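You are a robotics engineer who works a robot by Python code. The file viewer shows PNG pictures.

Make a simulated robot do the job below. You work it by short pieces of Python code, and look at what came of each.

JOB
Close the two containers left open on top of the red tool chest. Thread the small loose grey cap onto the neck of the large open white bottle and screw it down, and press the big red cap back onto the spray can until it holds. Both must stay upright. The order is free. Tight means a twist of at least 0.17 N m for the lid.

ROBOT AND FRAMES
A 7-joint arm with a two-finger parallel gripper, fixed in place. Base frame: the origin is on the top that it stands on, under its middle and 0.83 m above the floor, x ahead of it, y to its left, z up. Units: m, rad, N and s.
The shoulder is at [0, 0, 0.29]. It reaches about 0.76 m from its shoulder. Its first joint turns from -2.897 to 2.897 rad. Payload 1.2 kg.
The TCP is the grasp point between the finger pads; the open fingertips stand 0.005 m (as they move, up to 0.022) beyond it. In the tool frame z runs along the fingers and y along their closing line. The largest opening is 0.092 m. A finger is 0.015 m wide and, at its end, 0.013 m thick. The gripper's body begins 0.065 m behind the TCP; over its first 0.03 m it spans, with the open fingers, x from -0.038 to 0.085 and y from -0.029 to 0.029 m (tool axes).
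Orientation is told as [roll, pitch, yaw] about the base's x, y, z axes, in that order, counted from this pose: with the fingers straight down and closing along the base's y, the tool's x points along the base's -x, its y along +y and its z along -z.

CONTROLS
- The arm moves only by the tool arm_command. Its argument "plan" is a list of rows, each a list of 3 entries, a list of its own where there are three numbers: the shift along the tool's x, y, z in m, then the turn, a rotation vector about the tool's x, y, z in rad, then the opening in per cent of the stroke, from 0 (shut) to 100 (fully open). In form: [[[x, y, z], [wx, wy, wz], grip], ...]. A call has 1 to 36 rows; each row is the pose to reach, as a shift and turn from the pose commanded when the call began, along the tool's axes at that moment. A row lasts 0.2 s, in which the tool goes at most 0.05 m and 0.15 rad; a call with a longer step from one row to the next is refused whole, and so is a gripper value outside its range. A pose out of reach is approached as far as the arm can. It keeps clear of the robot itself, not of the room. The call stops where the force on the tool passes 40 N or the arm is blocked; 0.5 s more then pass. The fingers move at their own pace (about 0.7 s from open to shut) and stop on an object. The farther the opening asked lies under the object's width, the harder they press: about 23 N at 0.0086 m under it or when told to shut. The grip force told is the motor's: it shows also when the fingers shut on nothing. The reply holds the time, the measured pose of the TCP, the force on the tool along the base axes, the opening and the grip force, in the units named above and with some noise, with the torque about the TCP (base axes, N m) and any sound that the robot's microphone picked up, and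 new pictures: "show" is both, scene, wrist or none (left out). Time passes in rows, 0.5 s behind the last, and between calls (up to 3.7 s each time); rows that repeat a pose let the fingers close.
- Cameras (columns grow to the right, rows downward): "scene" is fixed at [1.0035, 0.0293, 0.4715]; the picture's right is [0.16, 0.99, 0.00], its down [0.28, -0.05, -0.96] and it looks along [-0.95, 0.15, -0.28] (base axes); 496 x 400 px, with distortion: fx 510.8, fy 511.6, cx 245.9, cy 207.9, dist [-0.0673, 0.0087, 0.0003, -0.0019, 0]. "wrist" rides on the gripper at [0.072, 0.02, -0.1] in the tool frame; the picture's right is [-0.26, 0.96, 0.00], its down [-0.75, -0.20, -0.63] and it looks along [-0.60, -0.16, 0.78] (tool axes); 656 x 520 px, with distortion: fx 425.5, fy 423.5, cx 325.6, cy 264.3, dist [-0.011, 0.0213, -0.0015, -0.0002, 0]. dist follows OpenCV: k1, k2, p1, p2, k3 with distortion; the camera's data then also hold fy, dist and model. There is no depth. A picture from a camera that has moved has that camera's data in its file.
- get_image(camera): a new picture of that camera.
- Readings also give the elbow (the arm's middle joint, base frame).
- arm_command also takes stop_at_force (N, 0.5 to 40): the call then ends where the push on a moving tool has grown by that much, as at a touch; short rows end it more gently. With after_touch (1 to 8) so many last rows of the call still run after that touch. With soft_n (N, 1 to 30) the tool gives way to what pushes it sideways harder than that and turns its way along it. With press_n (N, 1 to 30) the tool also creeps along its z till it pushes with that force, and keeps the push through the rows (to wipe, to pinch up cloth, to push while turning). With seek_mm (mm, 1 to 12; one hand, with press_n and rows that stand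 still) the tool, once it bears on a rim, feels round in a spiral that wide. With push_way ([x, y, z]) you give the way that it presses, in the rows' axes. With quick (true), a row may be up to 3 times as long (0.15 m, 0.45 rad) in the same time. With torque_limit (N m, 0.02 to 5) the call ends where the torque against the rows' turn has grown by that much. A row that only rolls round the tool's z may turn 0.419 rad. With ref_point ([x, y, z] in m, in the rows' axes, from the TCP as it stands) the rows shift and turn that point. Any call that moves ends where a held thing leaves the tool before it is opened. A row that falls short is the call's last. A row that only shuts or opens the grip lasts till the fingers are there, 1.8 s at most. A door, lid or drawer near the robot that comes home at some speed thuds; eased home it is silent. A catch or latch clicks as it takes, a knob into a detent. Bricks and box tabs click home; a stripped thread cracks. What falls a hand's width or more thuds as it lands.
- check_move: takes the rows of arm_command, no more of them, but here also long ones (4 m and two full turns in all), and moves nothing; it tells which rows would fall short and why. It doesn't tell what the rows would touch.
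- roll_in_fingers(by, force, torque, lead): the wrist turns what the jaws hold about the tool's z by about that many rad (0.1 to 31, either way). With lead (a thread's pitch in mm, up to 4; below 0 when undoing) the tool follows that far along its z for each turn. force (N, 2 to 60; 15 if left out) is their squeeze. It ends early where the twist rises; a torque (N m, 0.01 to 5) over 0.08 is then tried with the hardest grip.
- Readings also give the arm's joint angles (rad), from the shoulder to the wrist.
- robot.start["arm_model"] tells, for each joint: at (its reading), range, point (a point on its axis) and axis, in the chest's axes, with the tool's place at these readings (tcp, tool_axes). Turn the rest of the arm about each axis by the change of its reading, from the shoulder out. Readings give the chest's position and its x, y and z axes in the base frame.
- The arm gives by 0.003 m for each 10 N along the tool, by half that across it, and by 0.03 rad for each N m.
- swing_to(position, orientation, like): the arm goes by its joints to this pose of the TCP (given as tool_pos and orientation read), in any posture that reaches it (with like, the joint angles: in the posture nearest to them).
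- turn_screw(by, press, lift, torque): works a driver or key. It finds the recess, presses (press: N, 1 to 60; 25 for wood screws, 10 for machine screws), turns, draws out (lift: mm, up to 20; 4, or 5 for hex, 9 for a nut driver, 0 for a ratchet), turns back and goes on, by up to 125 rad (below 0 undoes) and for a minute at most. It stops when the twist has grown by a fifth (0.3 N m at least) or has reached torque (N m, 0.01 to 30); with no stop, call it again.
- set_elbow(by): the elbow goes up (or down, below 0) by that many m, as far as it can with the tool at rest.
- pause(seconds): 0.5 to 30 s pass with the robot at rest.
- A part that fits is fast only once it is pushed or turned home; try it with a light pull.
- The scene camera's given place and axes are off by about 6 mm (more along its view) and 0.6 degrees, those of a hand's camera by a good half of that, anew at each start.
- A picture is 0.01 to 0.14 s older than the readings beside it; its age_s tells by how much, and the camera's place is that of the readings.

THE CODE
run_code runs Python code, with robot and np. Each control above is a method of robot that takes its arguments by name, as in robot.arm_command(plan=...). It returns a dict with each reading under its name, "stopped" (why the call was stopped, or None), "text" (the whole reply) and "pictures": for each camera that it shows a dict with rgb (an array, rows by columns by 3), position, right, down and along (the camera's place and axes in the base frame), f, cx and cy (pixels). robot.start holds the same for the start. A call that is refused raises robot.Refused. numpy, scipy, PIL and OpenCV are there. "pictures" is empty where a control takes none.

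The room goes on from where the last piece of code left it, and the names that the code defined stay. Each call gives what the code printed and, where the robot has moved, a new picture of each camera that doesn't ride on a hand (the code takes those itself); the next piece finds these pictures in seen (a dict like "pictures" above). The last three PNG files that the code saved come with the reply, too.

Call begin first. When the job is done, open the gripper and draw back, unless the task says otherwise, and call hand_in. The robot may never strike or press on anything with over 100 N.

Request:
begin()

```text
The code runs in /workdir/runs/start0.
clock: 0.0
tool_pos: [0.3866, 0.0732, 0.3556]
orientation: [0.0, 0.0, 0.0]
ft_force: [-0.1, 0.5, -0.2]
wrist_torque: [0.03, -0.02, -0.01]
opening: 0.092
finger_force: 0.1
joint angles: [-0.188, 0.328, -0.007, 1.368, -0.016, 1.445, 0.199]
elbow: [0.1212, 0.0235, 0.5543]
chest position: [-0.0001, 0.001, 0.2895]
chest axes: [[1.0, 0.0, 0.0], [0.0, 1.0, 0.0], [0.0, 0.0, 1.0]]
at 0 s; pictures: scene
```

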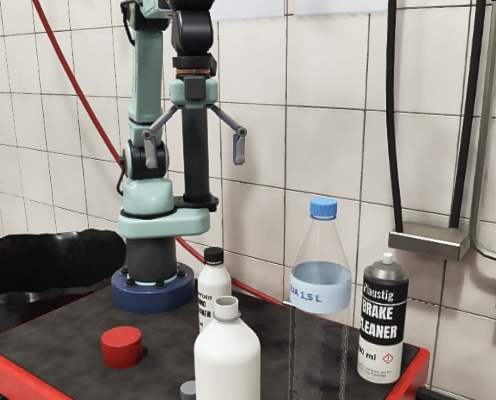

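```python
import cv2, json
from PIL import Image
print(robot.start.keys())
print(robot.start['arm_model'])
print(robot.start['text'])
def save(p,name,scale=1,crop=None):
    a=p['rgb'] if isinstance(p,dict) else p
    if crop: a=a[crop[1]:crop[3],crop[0]:crop[2]]
    a=cv2.resize(a,None,fx=scale,fy=scale,interpolation=cv2.INTER_CUBIC)
    Image.fromarray(a).save(name)
r=robot.get_image(camera='wrist')
print(r.keys()); 
w0=r['pictures']['wrist']
print({k:v for k,v in w0.items() if k!='rgb'})
s0=robot.start['pictures']['scene']
print({k:v for k,v in s0.items() if k!='rgb'})
save(w0,'w.png',1.5); save(s0,'s.png',2.5)
```

```text
dict_keys(['stopped', 'text', 'clock', 'tool_pos', 'orientation', 'ft_force', 'wrist_torque', 'opening', 'finger_force', 'joint angles', 'elbow', 'chest position', 'chest axes', 'pictures', 'arm_model'])
{'at': [-0.18884, 0.32865, -0.00646, 1.36816, -0.01641, 1.44461, 0.19914], 'range': [[-2.86234, 2.86234], [-1.46608, 2.05949], [-2.56563, 2.56563], [0.03491, 2.56563], [-1.46608, 1.46608], [-2.00713, 2.00713], [-3.00197, 3.00197]], 'point': [[0.0, 0.0, -0.1], [0.0, 0.0, 0.0], [0.0276, 0.0053, 0.0824], [0.1199, 0.0227, 0.2648], [0.3343, 0.0624, 0.2674], [0.3868, 0.073, 0.2606], [0.3868, 0.073, 0.1906]], 'axis': [[0.0, 0.0, -1.0], [-0.1877, 0.9822, 0.0], [0.3171, 0.0606, 0.9465], [-0.1818, 0.9833, -0.0021], [-0.1233, -0.0249, -0.9921], [-0.1978, 0.9803, 0.0], [0.0, 0.0, -1.0]], 'slides': [False, False, False, False, False, False, False], 'tcp': [0.3868, 0.073, 0.0646], 'tool_axes': [[-1.0, 0.0001, 0.0], [0.0001, 1.0, 0.0], [0.0, 0.0, -1.0]]}
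clock: 0.0
tool_pos: [0.3866, 0.0732, 0.3556]
orientation: [0.0, 0.0, 0.0]
ft_force: [-0.1, 0.5, -0.2]
wrist_torque: [0.03, -0.02, -0.01]
opening: 0.092
finger_force: 0.1
joint angles: [-0.188, 0.328, -0.007, 1.368, -0.016, 1.445, 0.199]
elbow: [0.1212, 0.0235, 0.5543]
chest position: [-0.0001, 0.001, 0.2895]
chest axes: [[1.0, 0.0, 0.0], [0.0, 1.0, 0.0], [0.0, 0.0, 1.0]]
dict_keys(['stopped', 'text', 'taken', 'pictures'])
{'position': array([0.3142, 0.0941, 0.4542]), 'right': array([ 2.633e-01,  9.647e-01, -2.000e-04]), 'down': array([ 0.7529, -0.2054,  0.6253]), 'along': array([ 0.6031, -0.1647, -0.7805]), 'f': 425.5, 'cx': 325.6, 'cy': 264.3, 'fy': 423.5, 'dist': array([-0.011 ,  0.0213, -0.0015, -0.0002,  0.    ]), 'model': 'radial', 'age_s': 0.098}
{'position': array([1.0035, 0.0293, 0.4715]), 'right': array([0.1584, 0.9874, 0.    ]), 'down': array([ 0.2809, -0.0451, -0.9587]), 'along': array([-0.9466,  0.1519, -0.2845]), 'f': 510.8, 'cx': 245.9, 'cy': 207.9, 'fy': 511.6, 'dist': array([-0.0673,  0.0087,  0.0003, -0.0019,  0.    ]), 'model': 'radial', 'age_s': 0.095}
at 0 s; pictures: w.png, s.png
```

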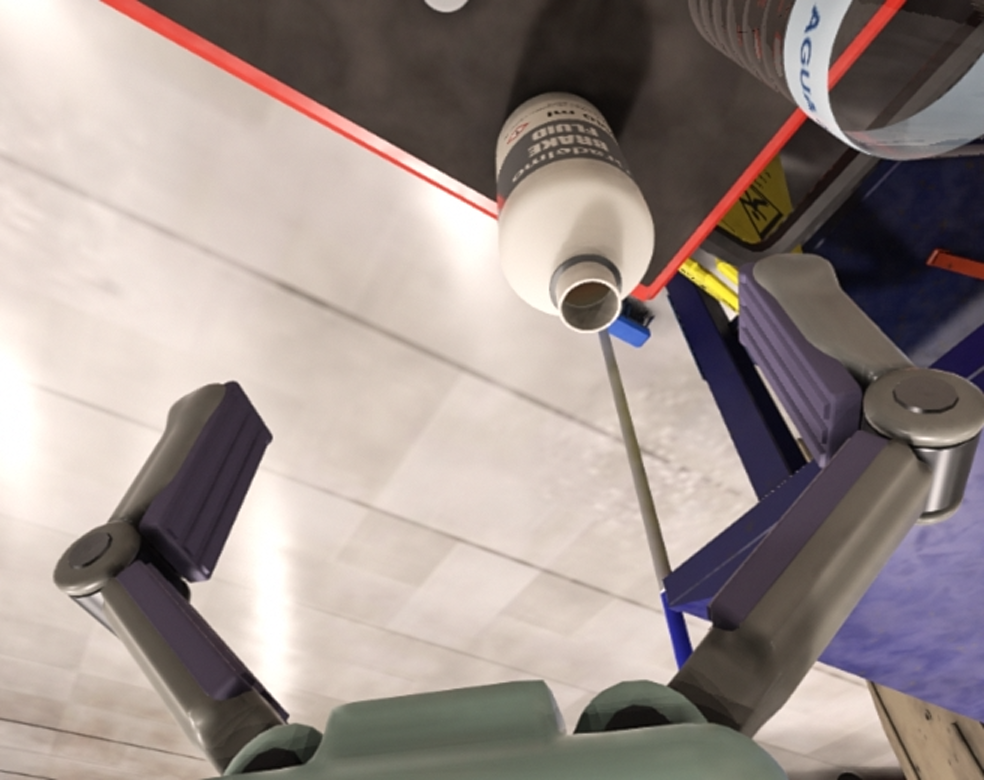

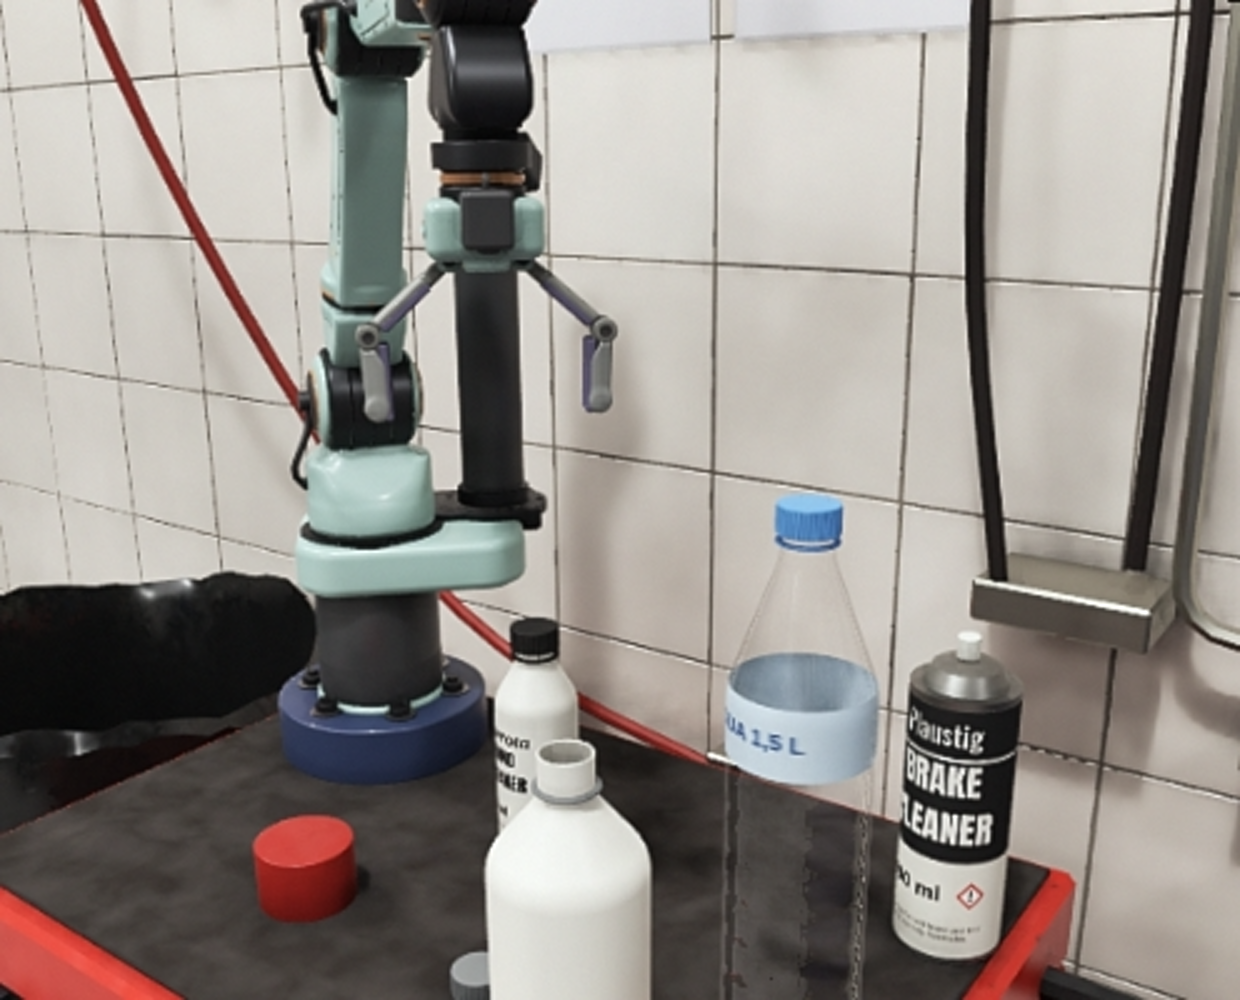

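```python
from scipy.spatial.transform import Rotation as Rot
np.set_printoptions(precision=4,suppress=True)
def K(p): return np.array([[p['f'],0,p['cx']],[0,p['fy'],p['cy']],[0,0,1]])
def Rc(p): return np.array([p['right'],p['down'],p['along']]).T
def ray(p,u,v):
    n=cv2.undistortPoints(np.array([[[u,v]]],float),K(p),np.array(p['dist']))[0,0]
    d=Rc(p)@np.array([n[0],n[1],1.]); return np.array(p['position']),d/np.linalg.norm(d)
def onz(p,u,v,z):
    o,d=ray(p,u,v); return o+d*(z-o[2])/d[2]
def proj(p,X):
    X=np.atleast_2d(X).astype(float); c=(X-p['position'])@Rc(p)
    return cv2.projectPoints(c,np.zeros(3),np.zeros(3),K(p),np.array(p['dist']))[0][:,0]
def tri(obs):
    A=np.zeros((3,3));b=np.zeros(3);rs=[ray(*o) for o in obs]
    for o,d in rs:
        M=np.eye(3)-np.outer(d,d);A+=M;b+=M@o
    X=np.linalg.solve(A,b)
    return X,[float(np.linalg.norm(np.cross(X-o,d))) for o,d in rs]
print('neck',tri([(s0,566/2.5,752/2.5),(w0,589/1.5,305/1.5)]))
print('red cap',onz(s0,307/2.5,897/2.5,0))
print('can',onz(s0,947/2.5,932/2.5,0))
print('grey',onz(s0,472/2.5,968/2.5,0.015), onz(w0,446/1.5,-8/1.5,0.015))
for z in (0.1,0.15,0.2,0.25,0.3): print(z,'small',onz(s0,534/2.5,625/2.5,z),'water',onz(s0,809/2.5,503/2.5,z),'nozzle',onz(s0,969/2.5,636/2.5,z))
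```

```text
neck (array([0.4703, 0.0955, 0.2001]), [0.0035279427734464775, 0.0035279427734464853])
red cap [ 0.2574 -0.0545  0.    ]
can [0.3616 0.3432 0.    ]
grey [0.3699 0.0475 0.015 ] [0.3542 0.0575 0.015 ]
0.1 small [0.0493 0.1169 0.1   ] water [-0.2618  0.4434  0.1   ] nozzle [0.1285 0.4522 0.1   ]
0.15 small [0.1777 0.1052 0.15  ] water [-0.0915  0.3876  0.15  ] nozzle [0.2463 0.3953 0.15  ]
0.2 small [0.3061 0.0934 0.2   ] water [0.0788 0.3319 0.2   ] nozzle [0.3641 0.3384 0.2   ]
0.25 small [0.4346 0.0816 0.25  ] water [0.2491 0.2762 0.25  ] nozzle [0.4818 0.2815 0.25  ]
0.3 small [0.563  0.0698 0.3   ] water [0.4194 0.2204 0.3   ] nozzle [0.5996 0.2245 0.3   ]
at 0 s; pictures: none, as the robot has not moved
```

```python
R0=np.diag([-1.,1,-1])
def ori2R(o): return Rot.from_euler('xyz',o).as_matrix()@R0
S={'r':robot.start,'g':100}
def upd(r):
    S['r']=r; return r
def pose():
    r=S['r']; return np.array(r['tool_pos']),ori2R(r['orientation'])
def brief(r):
    print('t',r['clock'],'pos',r['tool_pos'],'ori',r['orientation'],'F',r['ft_force'],'T',r['wrist_torque'],'open',r['opening'],'ff',r['finger_force'],'q',r['joint angles'],'stopped',r['stopped'])
    for l in r['text'].split('\n'):
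        if l.split(':')[0] not in ('clock','tool_pos','orientation','ft_force','wrist_torque','opening','finger_force','joint angles','elbow','chest position','chest axes'): print('   >',l)
def mkrows(pos,ori,g=None,step=0.03,rstep=0.12,hold=0):
    p,R=pose()
    g=S['g'] if g is None else g
    d=R.T@(np.array(pos)-p)
    w=Rot.from_matrix(R.T@ori2R(ori)).as_rotvec() if ori is not None else np.zeros(3)
    n=int(max(1,np.ceil(np.linalg.norm(d)/step),np.ceil(np.linalg.norm(w)/rstep)))
    rows=[[list(map(float,d*i/n)),list(map(float,w*i/n)),g] for i in range(1,n+1)]
    return rows+[rows[-1]]*hold
def goto(pos,ori,g=None,step=0.03,rstep=0.12,hold=0,q=False,**kw):
    rows=mkrows(pos,ori,g,step,rstep,hold)
    r=upd(robot.arm_command(plan=rows,**kw))
    if g is not None: S['g']=g
    if not q or r['stopped']: brief(r)
    return r
def chk(pos,ori):
    r=robot.check_move(plan=mkrows(pos,ori,step=0.05,rstep=0.15)); print(r['text'])
def grip(g,n=1,**kw):
    r=upd(robot.arm_command(plan=[[[0,0,0],[0,0,0],g]]*n,**kw)); S['g']=g; brief(r); return r
def wimg(): return robot.get_image(camera='wrist')['pictures']['wrist']
def simg(): return robot.get_image(camera='scene')['pictures']['scene']
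chk([0.36,0.06,0.42],[0,0,0])
goto([0.36,0.06,0.42],[0,0,0])
chk([0.27,0.03,0.42],[0,0.25,0])
```

```text
every row is in reach
t 1.1 pos [0.3587, 0.0596, 0.419] ori [0.0, -0.002, 0.0] F [0.0, -0.9, 0.5] T [-0.01, 0.0, -0.01] open 0.092 ff 0.1 q [-0.152, 0.234, 0.007, 1.267, -0.023, 1.639, 0.183] stopped None
   > joints allow a turn about the tool's z of: [4.189, -4.538]
every row is in reach
at 1 s; pictures: scene
```

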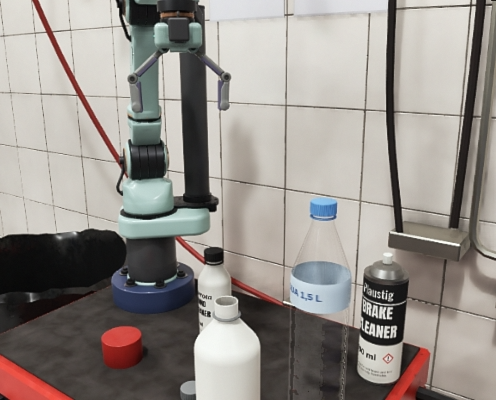

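```python
chk([0.30,0.06,0.40],[0,0.45,0])
goto([0.30,0.06,0.40],[0,0.45,0],hold=1)
w1=wimg(); save(w1,'w.png',1.5)
```

```text
every row is in reach
t 2.4 pos [0.3025, 0.0613, 0.4011] ori [0.005, 0.454, 0.002] F [-0.1, 0.9, 0.2] T [0.02, 0.01, 0.01] open 0.092 ff 0.1 q [-0.049, 0.332, 0.173, 1.269, 0.11, 1.991, 0.113] stopped None
   > joints allow a turn about the tool's z of: [3.142, 0.0]
at 2 s; pictures: scene, w.png
```

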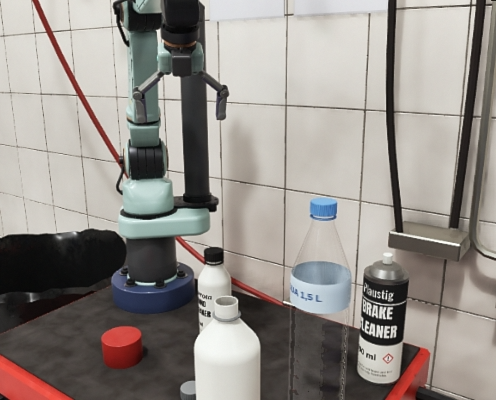

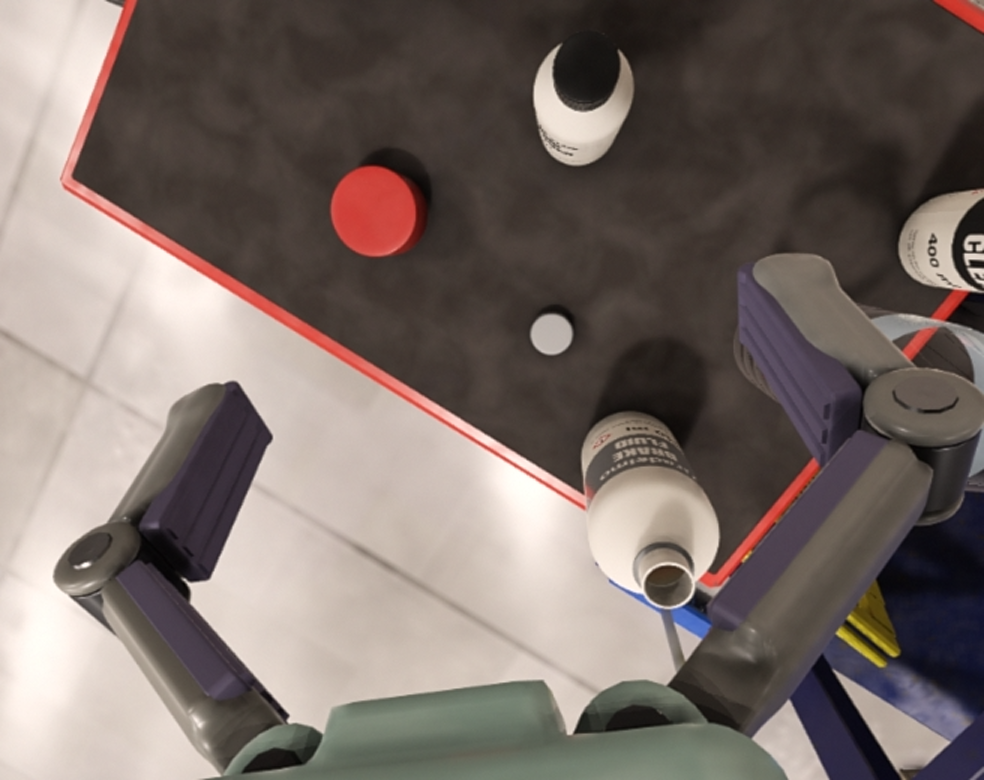

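```python
print('neck',tri([(w1,668/1.5,584/1.5),(w0,589/1.5,305/1.5)]),tri([(w1,668/1.5,584/1.5),(s0,566/2.5,752/2.5)]))
print('red top',tri([(w1,374/1.5,211/1.5),(s0,304/2.5,838/2.5)]))
print('grey top',tri([(w1,551/1.5,334/1.5),(s0,474/2.5,968/2.5)]))
print('small top',tri([(w1,586/1.5,66/1.5),(s0,534/2.5,627/2.5)]))
views=[(w0,robot.start),(w1,S['r'])]
chk([0.30,0.25,0.41],[0,0.3,0.3])
goto([0.30,0.25,0.41],[0,0.3,0.3],hold=2)
w2=wimg(); views.append((w2,S['r'])); save(w2,'w.png',1.5)
```

```text
neck (array([0.4748, 0.0996, 0.1951]), [0.0009114324745878007, 0.000911432474587778]) (array([0.4717, 0.0958, 0.201 ]), [0.0039729331034234336, 0.003972933103423383])
red top (array([ 0.2228, -0.0552,  0.0233]), [0.0018603271235601549, 0.00186032712356013])
grey top (array([0.3497, 0.0536, 0.    ]), [0.004298389395976789, 0.004298389395976803])
small top (array([0.1954, 0.1084, 0.1557]), [0.004847288867887464, 0.00484728886788747])
every row is in reach
t 4.6 pos [0.3, 0.2466, 0.4095] ori [0.005, 0.276, 0.299] F [0.1, 0.4, -0.1] T [-0.01, 0.01, -0.03] open 0.092 ff 0.0 q [-0.592, 0.553, 0.129, 0.84, 0.11, 2.004, 0.307] stopped None
   > mean force: [0.5, 0.24, 0.04]
   > joints allow a turn about the tool's z of: [0.0, 0.0]
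at 5 s; pictures: scene, w.png
```

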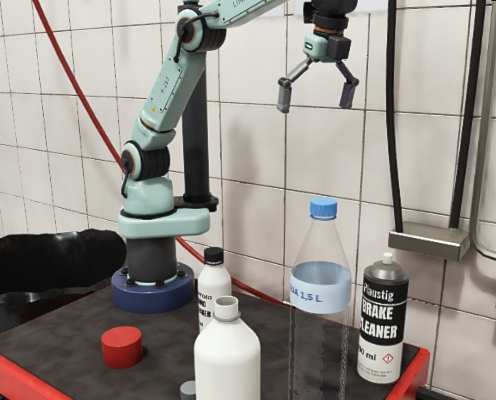

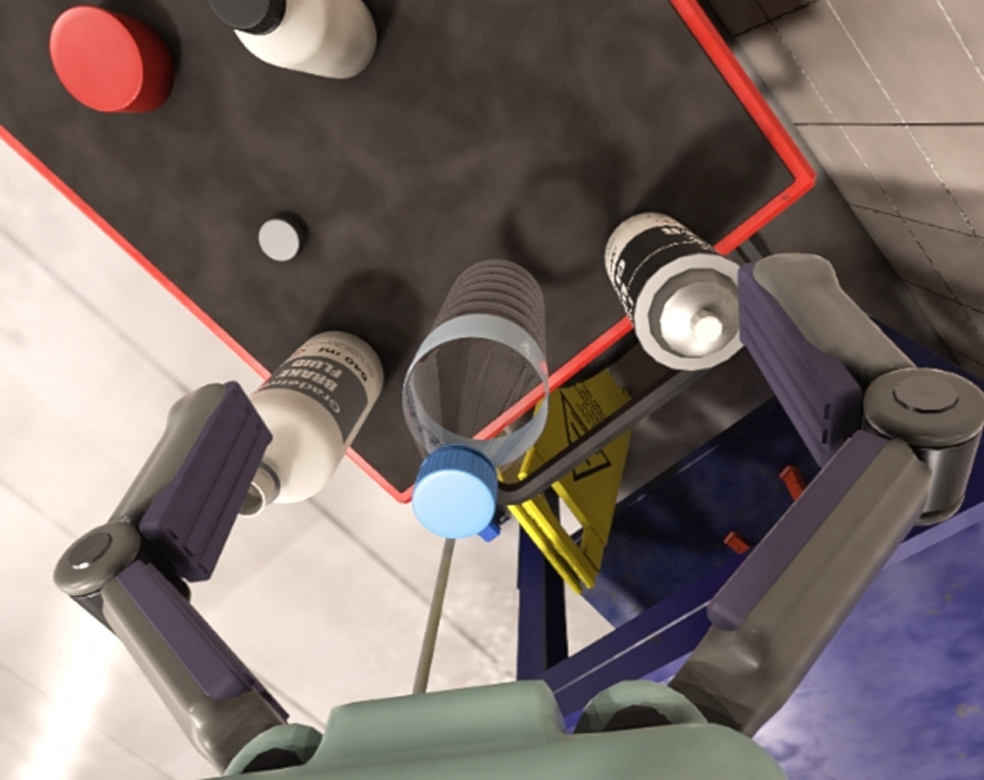

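```python
print('red top',tri([(w1,374/1.5,211/1.5),(w2,95/1.5,59/1.5)]))
print('grey top',tri([(w1,551/1.5,334/1.5),(w2,279/1.5,240/1.5)]))
print('water top',tri([(s0,809/2.5,503/2.5),(w2,454/1.5,499/1.5)]))
print('nozzle top',tri([(s0,969/2.5,636/2.5),(w2,708/1.5,329/1.5)]))
for nm,(u,v) in dict(c1=(66,181),c2=(712,583)).items(): print(nm,onz(w1,u/1.5,v/1.5,0))
print(onz(w2,810/1.5,180/1.5,0),onz(w2,403/1.5,497/1.5,0))
chk([0.30,0.30,0.36],[0,0.0,0.5])
```

```text
red top (array([ 0.2286, -0.0416,  0.066 ]), [0.0006745693303795838, 0.000674569330379545])
grey top (array([0.3463, 0.0597, 0.0359]), [0.0010030417494973434, 0.0010030417494974572])
water top (array([0.4038, 0.2266, 0.2954]), [0.0010290446433352802, 0.0010290446433353253])
nozzle top (array([0.351 , 0.3474, 0.1951]), [0.002700891908723133, 0.0027008919087230672])
c1 [ 0.1328 -0.3116  0.    ]
c2 [0.5968 0.1479 0.    ]
[0.2876 0.4633 0.    ] [0.5977 0.1464 0.    ]
every row is in reach
at 5 s; pictures: scene
```

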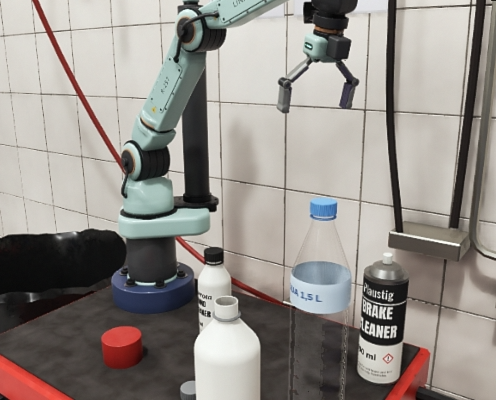

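```python
def view(name=None,scale=1.5):
    r=upd(robot.pause(seconds=0.5)); w=wimg(); views.append((w,r))
    p,R=pose()
    print(len(views)-1,'tool',p,r['orientation'],'cam in tool',R.T@(w['position']-p),'along',R.T@w['along'])
    if name: save(w,name,scale)
    return w
for w,r in views:
    R=ori2R(r['orientation']); print(R.T@(w['position']-r['tool_pos']),R.T@w['along'],R.T@w['right'])
goto([0.30,0.28,0.37],[0,0.0,0.2]); view('a.png')
goto([0.30,0.16,0.37],[0,0.0,-0.6]); view('b.png')
goto([0.33,0.03,0.34],[0,0.0,-1.2]); view('c.png')
```

```text
[ 0.0724  0.0209 -0.0986] [-0.6031 -0.1647  0.7805] [-0.2633  0.9647  0.0002]
[ 0.0731  0.0215 -0.1008] [-0.6049 -0.1657  0.7789] [-0.2625  0.9649  0.0015]
[ 0.0721  0.0189 -0.1007] [-0.6043 -0.1651  0.7794] [-0.2643  0.9645 -0.0006]
t 5.6 pos [0.2976, 0.2827, 0.368] ori [-0.011, 0.02, 0.203] F [0.2, -1.1, 0.4] T [0.03, 0.03, -0.01] open 0.092 ff 0.0 q [-0.773, 0.414, 0.009, 1.19, 0.152, 1.559, 0.426] stopped None
   > joints allow a turn about the tool's z of: [3.84, -4.887]
3 tool [0.2972 0.2827 0.368 ] [-0.011, 0.02, 0.203] cam in tool [ 0.0726  0.0197 -0.1012] along [-0.605  -0.1614  0.7797]
t 8.0 pos [0.2987, 0.1584, 0.3694] ori [0.001, 0.001, -0.599] F [0.3, -0.5, 0.0] T [0.02, 0.0, -0.02] open 0.092 ff 0.1 q [-0.248, 0.138, 0.326, 1.576, 0.305, 1.428, 0.867] stopped None
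   > joints allow a turn about the tool's z of: [2.967, -5.061]
4 tool [0.2985 0.1587 0.3692] [0.0, 0.001, -0.597] cam in tool [ 0.0721  0.0201 -0.1011] along [-0.6021 -0.1651  0.7811]
t 10.1 pos [0.331, 0.0311, 0.3419] ori [0.004, -0.001, -1.208] F [1.0, 0.4, -0.1] T [0.01, 0.01, 0.04] open 0.092 ff 0.0 q [0.162, 0.122, 0.309, 1.698, 0.147, 1.321, 1.211] stopped None
   > joints allow a turn about the tool's z of: [2.443, -5.061]
5 tool [0.3308 0.0315 0.342 ] [0.004, -0.001, -1.207] cam in tool [ 0.0728  0.0197 -0.1004] along [-0.6028 -0.1637  0.781 ]
at 11 s; pictures: scene, a.png, b.png, c.png
```

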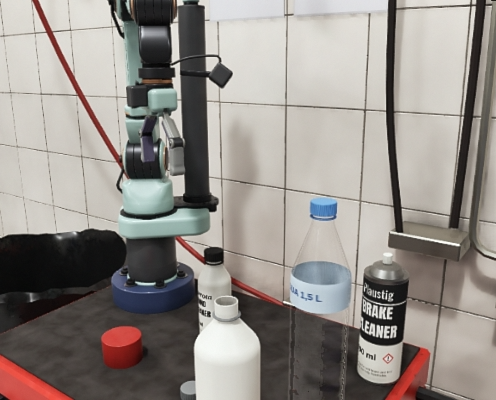

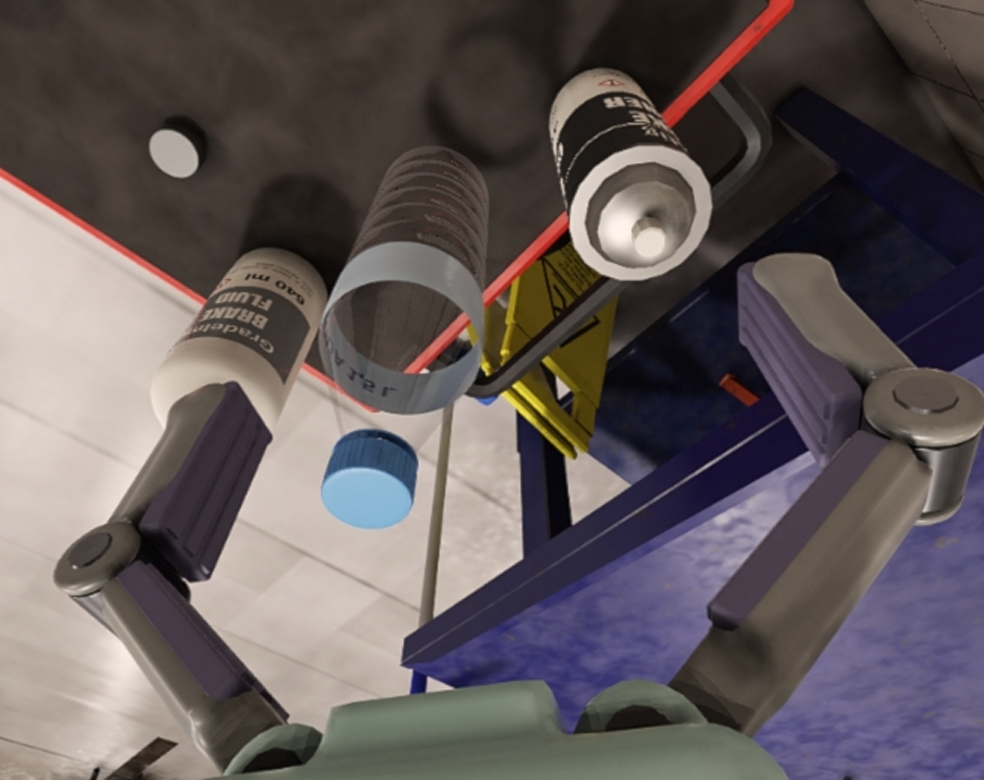

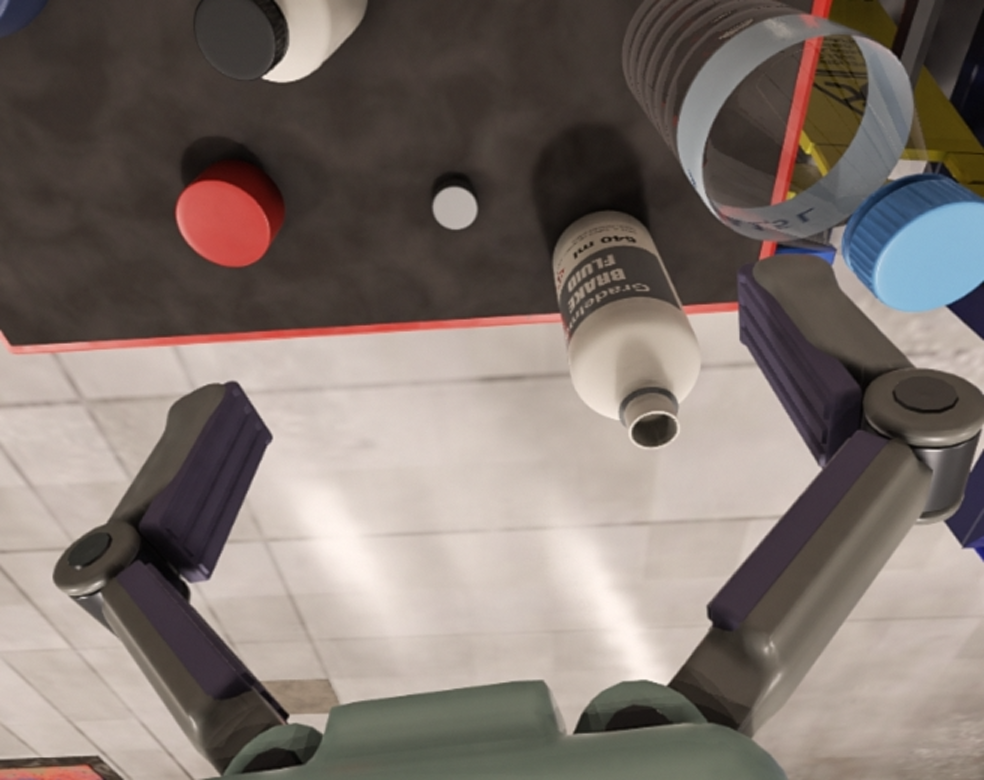

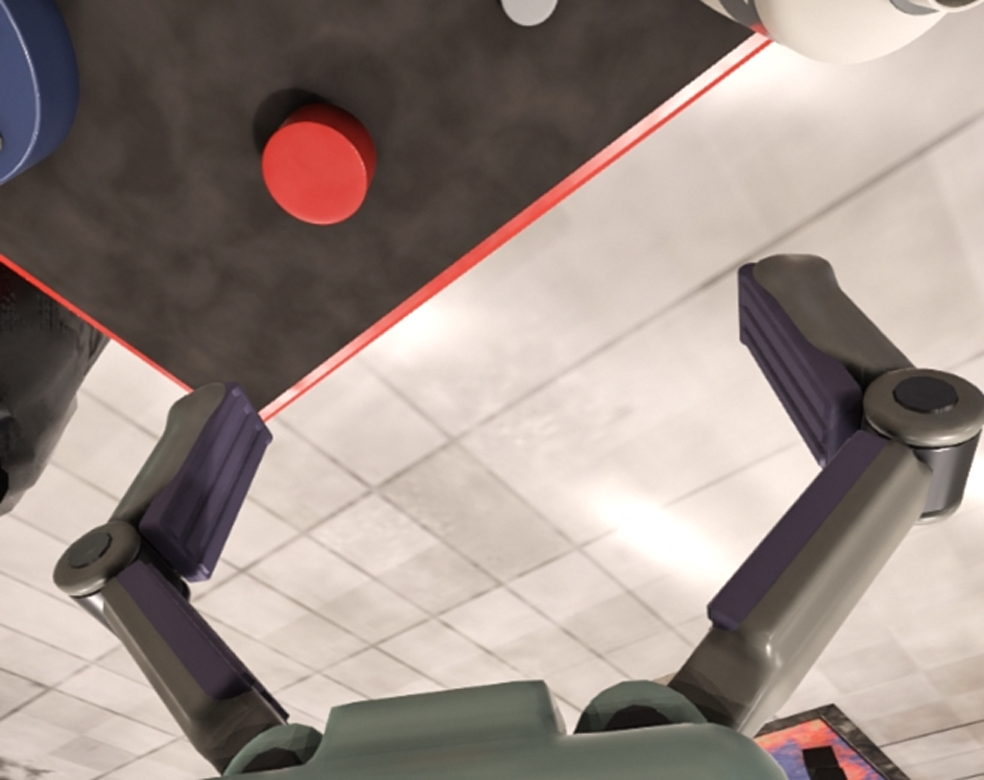

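```python
for i in range(4):
    r=upd(robot.pause(seconds=0.5)); w=wimg(); print(r['tool_pos'],r['orientation'],w['position'],w['along'],r['joint angles'])
goto([0.33,0.0,0.36],[0,0.0,0.0],q=True)
goto([0.36,-0.04,0.33],[0,0.0,1.2]); view('a.png')
goto([0.44,-0.01,0.33],[0,0.0,2.0]); view('b.png')
chk([0.47,0.06,0.33],[0,0,2.9])
goto([0.47,0.06,0.34],[0,0.0,2.8]); view('c.png')
```

```text
[0.3308, 0.0315, 0.342] [0.004, -0.001, -1.207] [0.3229 0.1066 0.4424] [ 0.0648 -0.6212 -0.7809] [0.159, 0.122, 0.307, 1.698, 0.15, 1.321, 1.208]
[0.3308, 0.0315, 0.342] [0.004, -0.001, -1.207] [0.3229 0.1066 0.4424] [ 0.0648 -0.6212 -0.781 ] [0.159, 0.122, 0.307, 1.698, 0.15, 1.321, 1.208]
[0.3308, 0.0316, 0.342] [0.004, -0.001, -1.207] [0.3229 0.1066 0.4424] [ 0.0648 -0.6212 -0.781 ] [0.159, 0.122, 0.307, 1.698, 0.15, 1.321, 1.208]
[0.3308, 0.0315, 0.342] [0.004, -0.001, -1.207] [0.3229 0.1066 0.4424] [ 0.0648 -0.6212 -0.781 ] [0.159, 0.122, 0.307, 1.698, 0.15, 1.321, 1.208]
t 17.6 pos [0.3585, -0.0408, 0.3321] ori [0.005, 0.003, 1.204] F [0.8, 0.5, 0.1] T [0.03, -0.01, 0.01] open 0.092 ff 0.1 q [-0.066, 0.234, -0.257, 1.595, -0.232, 1.321, -1.164] stopped None
   > joints allow a turn about the tool's z of: [5.236, -2.618]
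6 tool [ 0.3584 -0.0408  0.3322] [0.005, 0.003, 1.202] cam in tool [ 0.0714  0.019  -0.1   ] along [-0.6025 -0.1636  0.7813]
t 19.9 pos [0.4407, -0.0092, 0.3306] ori [0.0, 0.0, 2.002] F [-0.3, 1.0, 0.0] T [-0.01, 0.04, 0.0] open 0.092 ff 0.1 q [0.023, 0.546, -0.11, 1.119, -0.548, 1.466, -1.569] stopped None
   > joints allow a turn about the tool's z of: [6.283, -2.443]
7 tool [ 0.4406 -0.0093  0.3306] [0.0, 0.002, 2.0] cam in tool [ 0.0724  0.0186 -0.1008] along [-0.6029 -0.1646  0.7807]
every row is in reach
t 22.3 pos [0.4715, 0.0596, 0.3413] ori [0.0, -0.002, 2.797] F [-0.2, 0.3, -0.3] T [-0.01, 0.01, 0.0] open 0.092 ff 0.0 q [-0.016, 0.756, 0.105, 0.73, -0.67, 1.686, -2.039] stopped None
   > joints allow a turn about the tool's z of: [6.283, -1.396]
8 tool [0.4715 0.0593 0.3411] [0.0, -0.003, 2.796] cam in tool [ 0.071   0.0183 -0.0998] along [-0.6015 -0.163   0.7821]
at 23 s; pictures: scene, a.png, b.png, c.png
```

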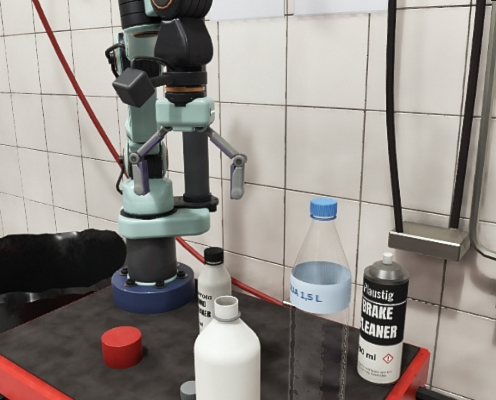

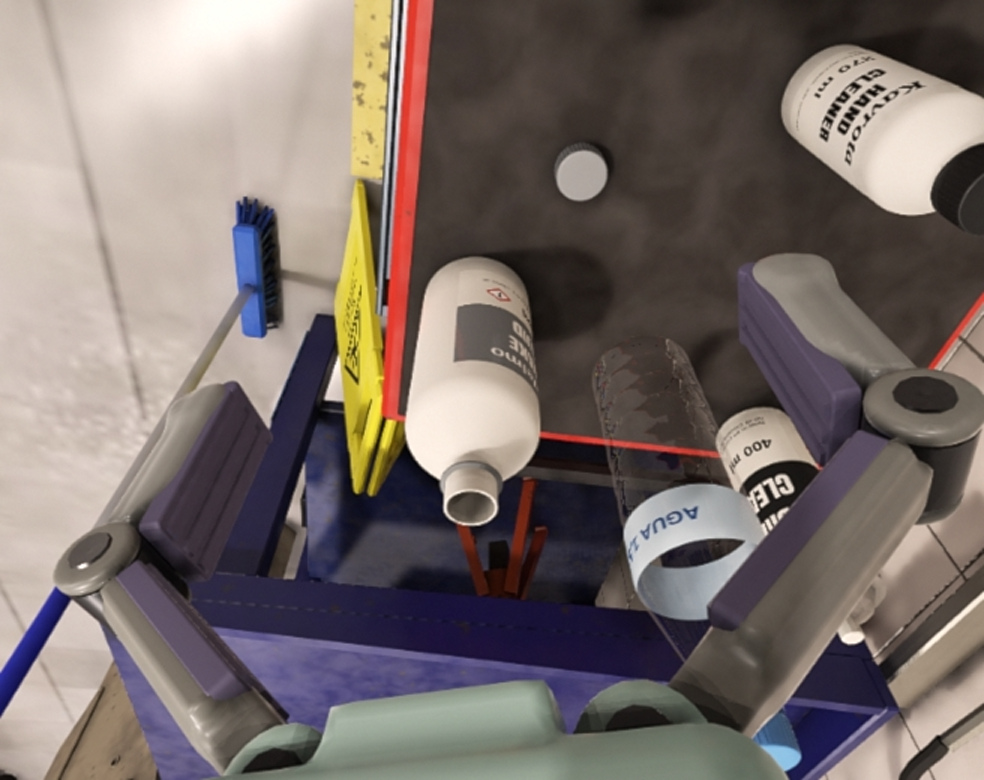

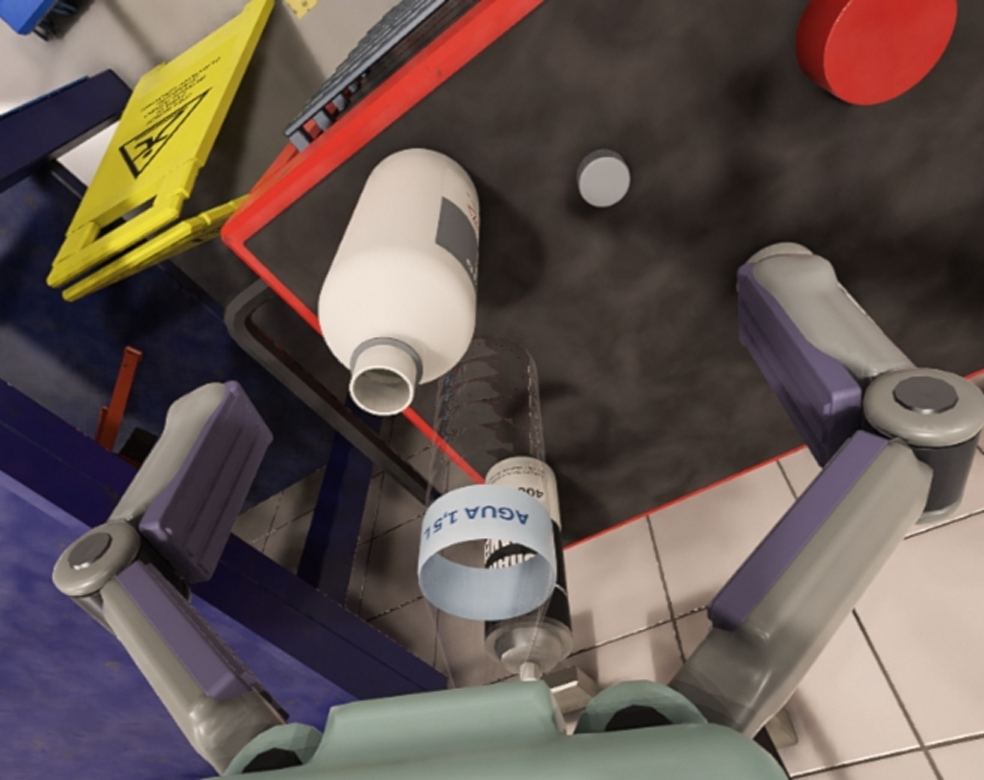

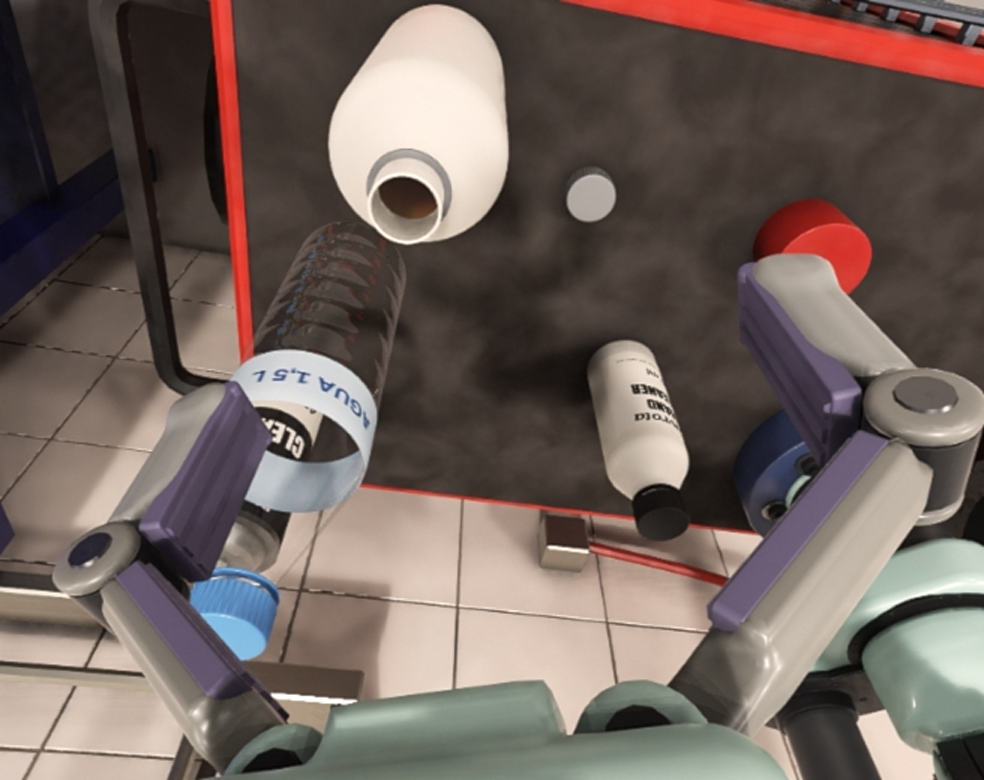

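```python
from scipy.optimize import least_squares
from scipy.ndimage import map_coordinates, gaussian_filter
pts={'grey':{1:(551,334),2:(279,240),3:(175,153),4:(455,207),6:(581,175),7:(604,182),8:(591,198)},
'neck':{0:(589,305),1:(668,584),4:(654,429),6:(471,506),7:(382,390),8:(405,208)},
'red':{1:(374,211),2:(95,59),4:(223,222),5:(316,173)},
'noz':{2:(708,329),3:(651,241)},
'water':{2:(454,499),3:(368,497)}}
def cam(i,x,mode):
    w,r=views[i] if isinstance(i,int) else i
    if mode=='cam': P=w['position']; R=Rc(w)
    else:
        Rt=ori2R(r['orientation']); P=np.array(r['tool_pos'])+Rt@np.array([0.072,0.02,-0.1]); R=Rt@RCT
    P=P+R@x[:3]; R=R@Rot.from_rotvec(x[3:6]).as_matrix()
    c=dict(w); c.update(position=P,right=R[:,0],down=R[:,1],along=R[:,2]); return c
RCT=Rot.from_matrix(np.array([ori2R(r['orientation']).T@Rc(w) for w,r in views])).mean().as_matrix()
names=list(pts)
X0=np.array([[0.35,0.055,0.02],[0.475,0.1,0.195],[0.23,-0.045,0.05],[0.35,0.345,0.195],[0.404,0.227,0.295]])
for mode in ('cam','tool'):
    def res(x):
        out=[x[:3]/0.003*0.7,x[3:6]/0.006*0.7]
        for k,n in enumerate(names):
            for i,uv in pts[n].items():
                out.append(proj(cam(i,x,mode),x[6+3*k:9+3*k])[0]-((np.array(uv)+0.5)/1.5-0.5))
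        return np.concatenate(out)
    s=least_squares(res,np.r_[np.zeros(6),X0.ravel()])
    print(mode,s.cost,s.x[:6]); print(s.x[6:].reshape(-1,3)); print(np.round(s.fun[6:],1))
    if mode=='cam': xc=s.x
    else: xt=s.x
```

```text
cam 14.79182516360891 [ 0.0013  0.0055  0.0018 -0.0022 -0.0002  0.0013]
[[ 0.3538  0.0579  0.0238]
 [ 0.469   0.0979  0.2165]
 [ 0.2338 -0.0459  0.0536]
 [ 0.362   0.3553  0.1853]
 [ 0.4046  0.2306  0.3057]]
[-0.4  0.3  1.  -1.9 -1.5  0.4 -0.1 -0.2  0.3  0.9 -0.2 -0.  -0.8 -1.
 -0.4  1.2 -0.6 -0.3  0.4 -1.   0.8  0.6  0.8  0.2 -0.1 -0.8 -0.4  0.6
  1.5 -1.2  0.4  1.8 -0.9 -0.1  0.6  0.4 -0.6 -0.3  1.   0.8 -1.  -0.6]
tool 7.626335725729911 [ 0.0007  0.0045  0.0011 -0.0051 -0.0005  0.0011]
[[ 0.3534  0.0573  0.0243]
 [ 0.4691  0.097   0.2162]
 [ 0.2334 -0.0475  0.0512]
 [ 0.3574  0.3523  0.1939]
 [ 0.4015  0.231   0.3075]]
[ 0.3  0.3  0.1 -1.7 -0.7  0.7 -0.7 -0.2  0.4  0.7 -0.1 -0.1 -0.7 -0.9
 -0.1  0.1  0.5  0.3 -0.1 -0.2  0.2 -0.1 -0.4 -0.2  0.4  0.2 -0.   0.8
  1.3 -1.1  0.   1.5 -0.6  0.  -0.2 -0.1  0.2  0.1  0.2  0.1 -0.2 -0.1]
at 23 s; pictures: none, as the robot has not moved
```

```python
def circ(c,r,n=72):
    a=np.linspace(0,2*np.pi,n,endpoint=False); return np.c_[c[0]+r*np.cos(a),c[1]+r*np.sin(a),np.full(n,c[2])]
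def cropov(c,ctr,circles,half=35,sc=5,gain=1.0):
    u,v=proj(c,ctr)[0]; u0,v0=int(u)-half,int(v)-half
    M=np.array([[sc,0,-u0*sc],[0,sc,-v0*sc]],float)
    a=cv2.warpAffine(np.clip(c['rgb']*gain,0,255).astype(np.uint8),M,(2*half*sc,2*half*sc),flags=cv2.INTER_CUBIC)
    for cc,r in circles:
        for q in proj(c,circ(cc,r,24)):
            cv2.circle(a,(int(round((q[0]-u0)*sc)),int(round((q[1]-v0)*sc))),1,(0,255,0),-1)
    return a
def montage(ims,name,cols=3):
    while len(ims)%cols: ims.append(np.zeros_like(ims[0]))
    Image.fromarray(np.vstack([np.hstack(ims[i:i+cols]) for i in range(0,len(ims),cols)])).save(name)
X=xt[6:].reshape(-1,3)
montage([cropov(cam(i,xt,'tool'),X[1],[(X[1],0.013)]) for i in pts['neck']],'a.png')
montage([cropov(cam(i,xt,'tool'),X[0],[(X[0],0.015)],half=28,sc=5) for i in pts['grey']],'b.png',4)
```

```text
at 23 s; pictures: a.png, b.png
```

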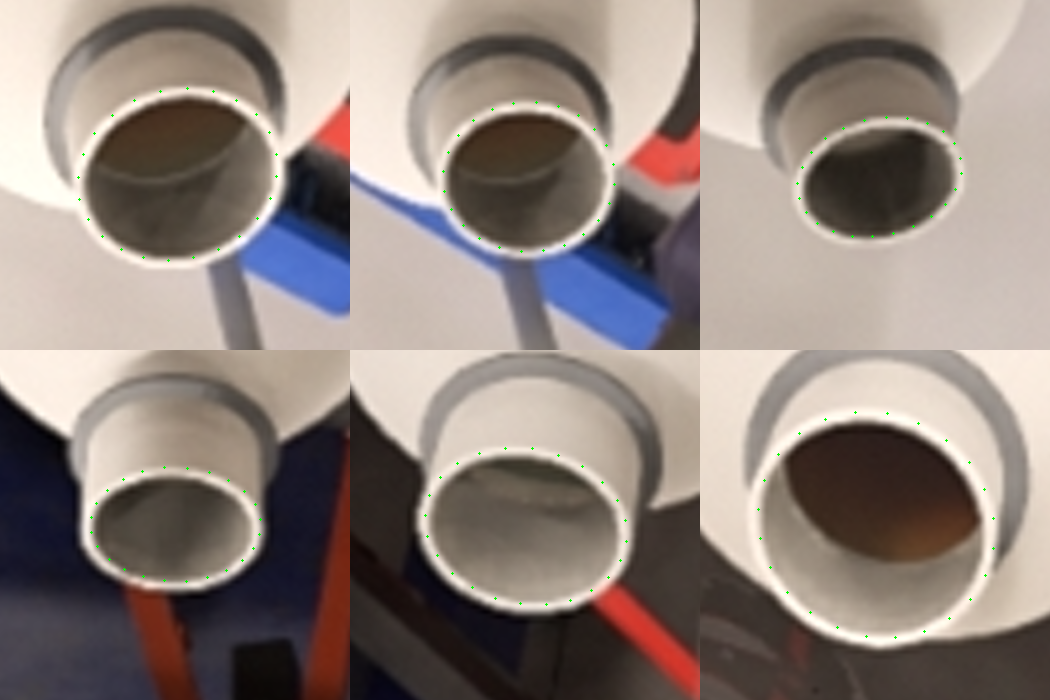

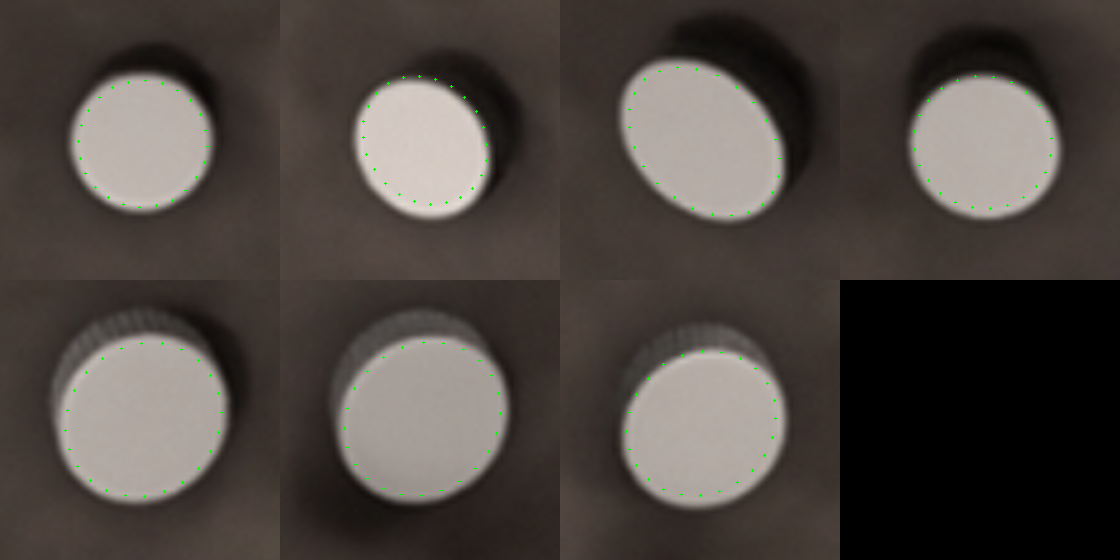

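```python
goto([0.469,0.097,0.33],[0,0,2.6],q=True)
goto([0.469,0.097,0.26],[0,0,2.6],step=0.02,hold=1); view('a.png')
goto([0.469,0.097,0.26],[0,0,1.4],hold=1); view('b.png')
goto([0.469,0.097,0.26],[0,0,0.2],hold=1); view('c.png')
```

```text
t 24.9 pos [0.4701, 0.0979, 0.2602] ori [-0.002, 0.005, 2.598] F [-0.1, 0.2, 0.3] T [-0.01, 0.0, 0.02] open 0.092 ff 0.0 q [-0.258, 0.75, -0.244, 1.03, -0.695, 1.312, -1.843] stopped None
   > joints allow a turn about the tool's z of: [6.283, -1.92]
9 tool [0.4701 0.0978 0.2604] [-0.002, 0.005, 2.598] cam in tool [ 0.0711  0.0179 -0.1008] along [-0.6041 -0.1618  0.7803]
t 27.9 pos [0.4681, 0.098, 0.2588] ori [0.005, 0.0, 1.395] F [0.4, -0.7, -0.4] T [0.02, 0.01, -0.01] open 0.092 ff 0.1 q [-0.218, 0.702, -0.063, 1.117, -0.18, 1.323, -1.051] stopped None
   > joints allow a turn about the tool's z of: [5.411, -2.967]
10 tool [0.4681 0.0981 0.2589] [0.005, -0.002, 1.397] cam in tool [ 0.0726  0.0203 -0.1016] along [-0.603  -0.1647  0.7805]
t 30.8 pos [0.4689, 0.0959, 0.2603] ori [0.002, -0.003, 0.2] F [-0.4, -0.5, 0.1] T [-0.01, -0.01, -0.01] open 0.092 ff 0.0 q [-0.169, 0.705, 0.129, 1.105, 0.33, 1.318, -0.251] stopped None
   > joints allow a turn about the tool's z of: [4.189, -4.189]
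11 tool [0.4688 0.0959 0.2603] [0.002, -0.003, 0.202] cam in tool [ 0.0725  0.0213 -0.101 ] along [-0.6024 -0.1638  0.7813]
at 31 s; pictures: scene, a.png, b.png, c.png
```

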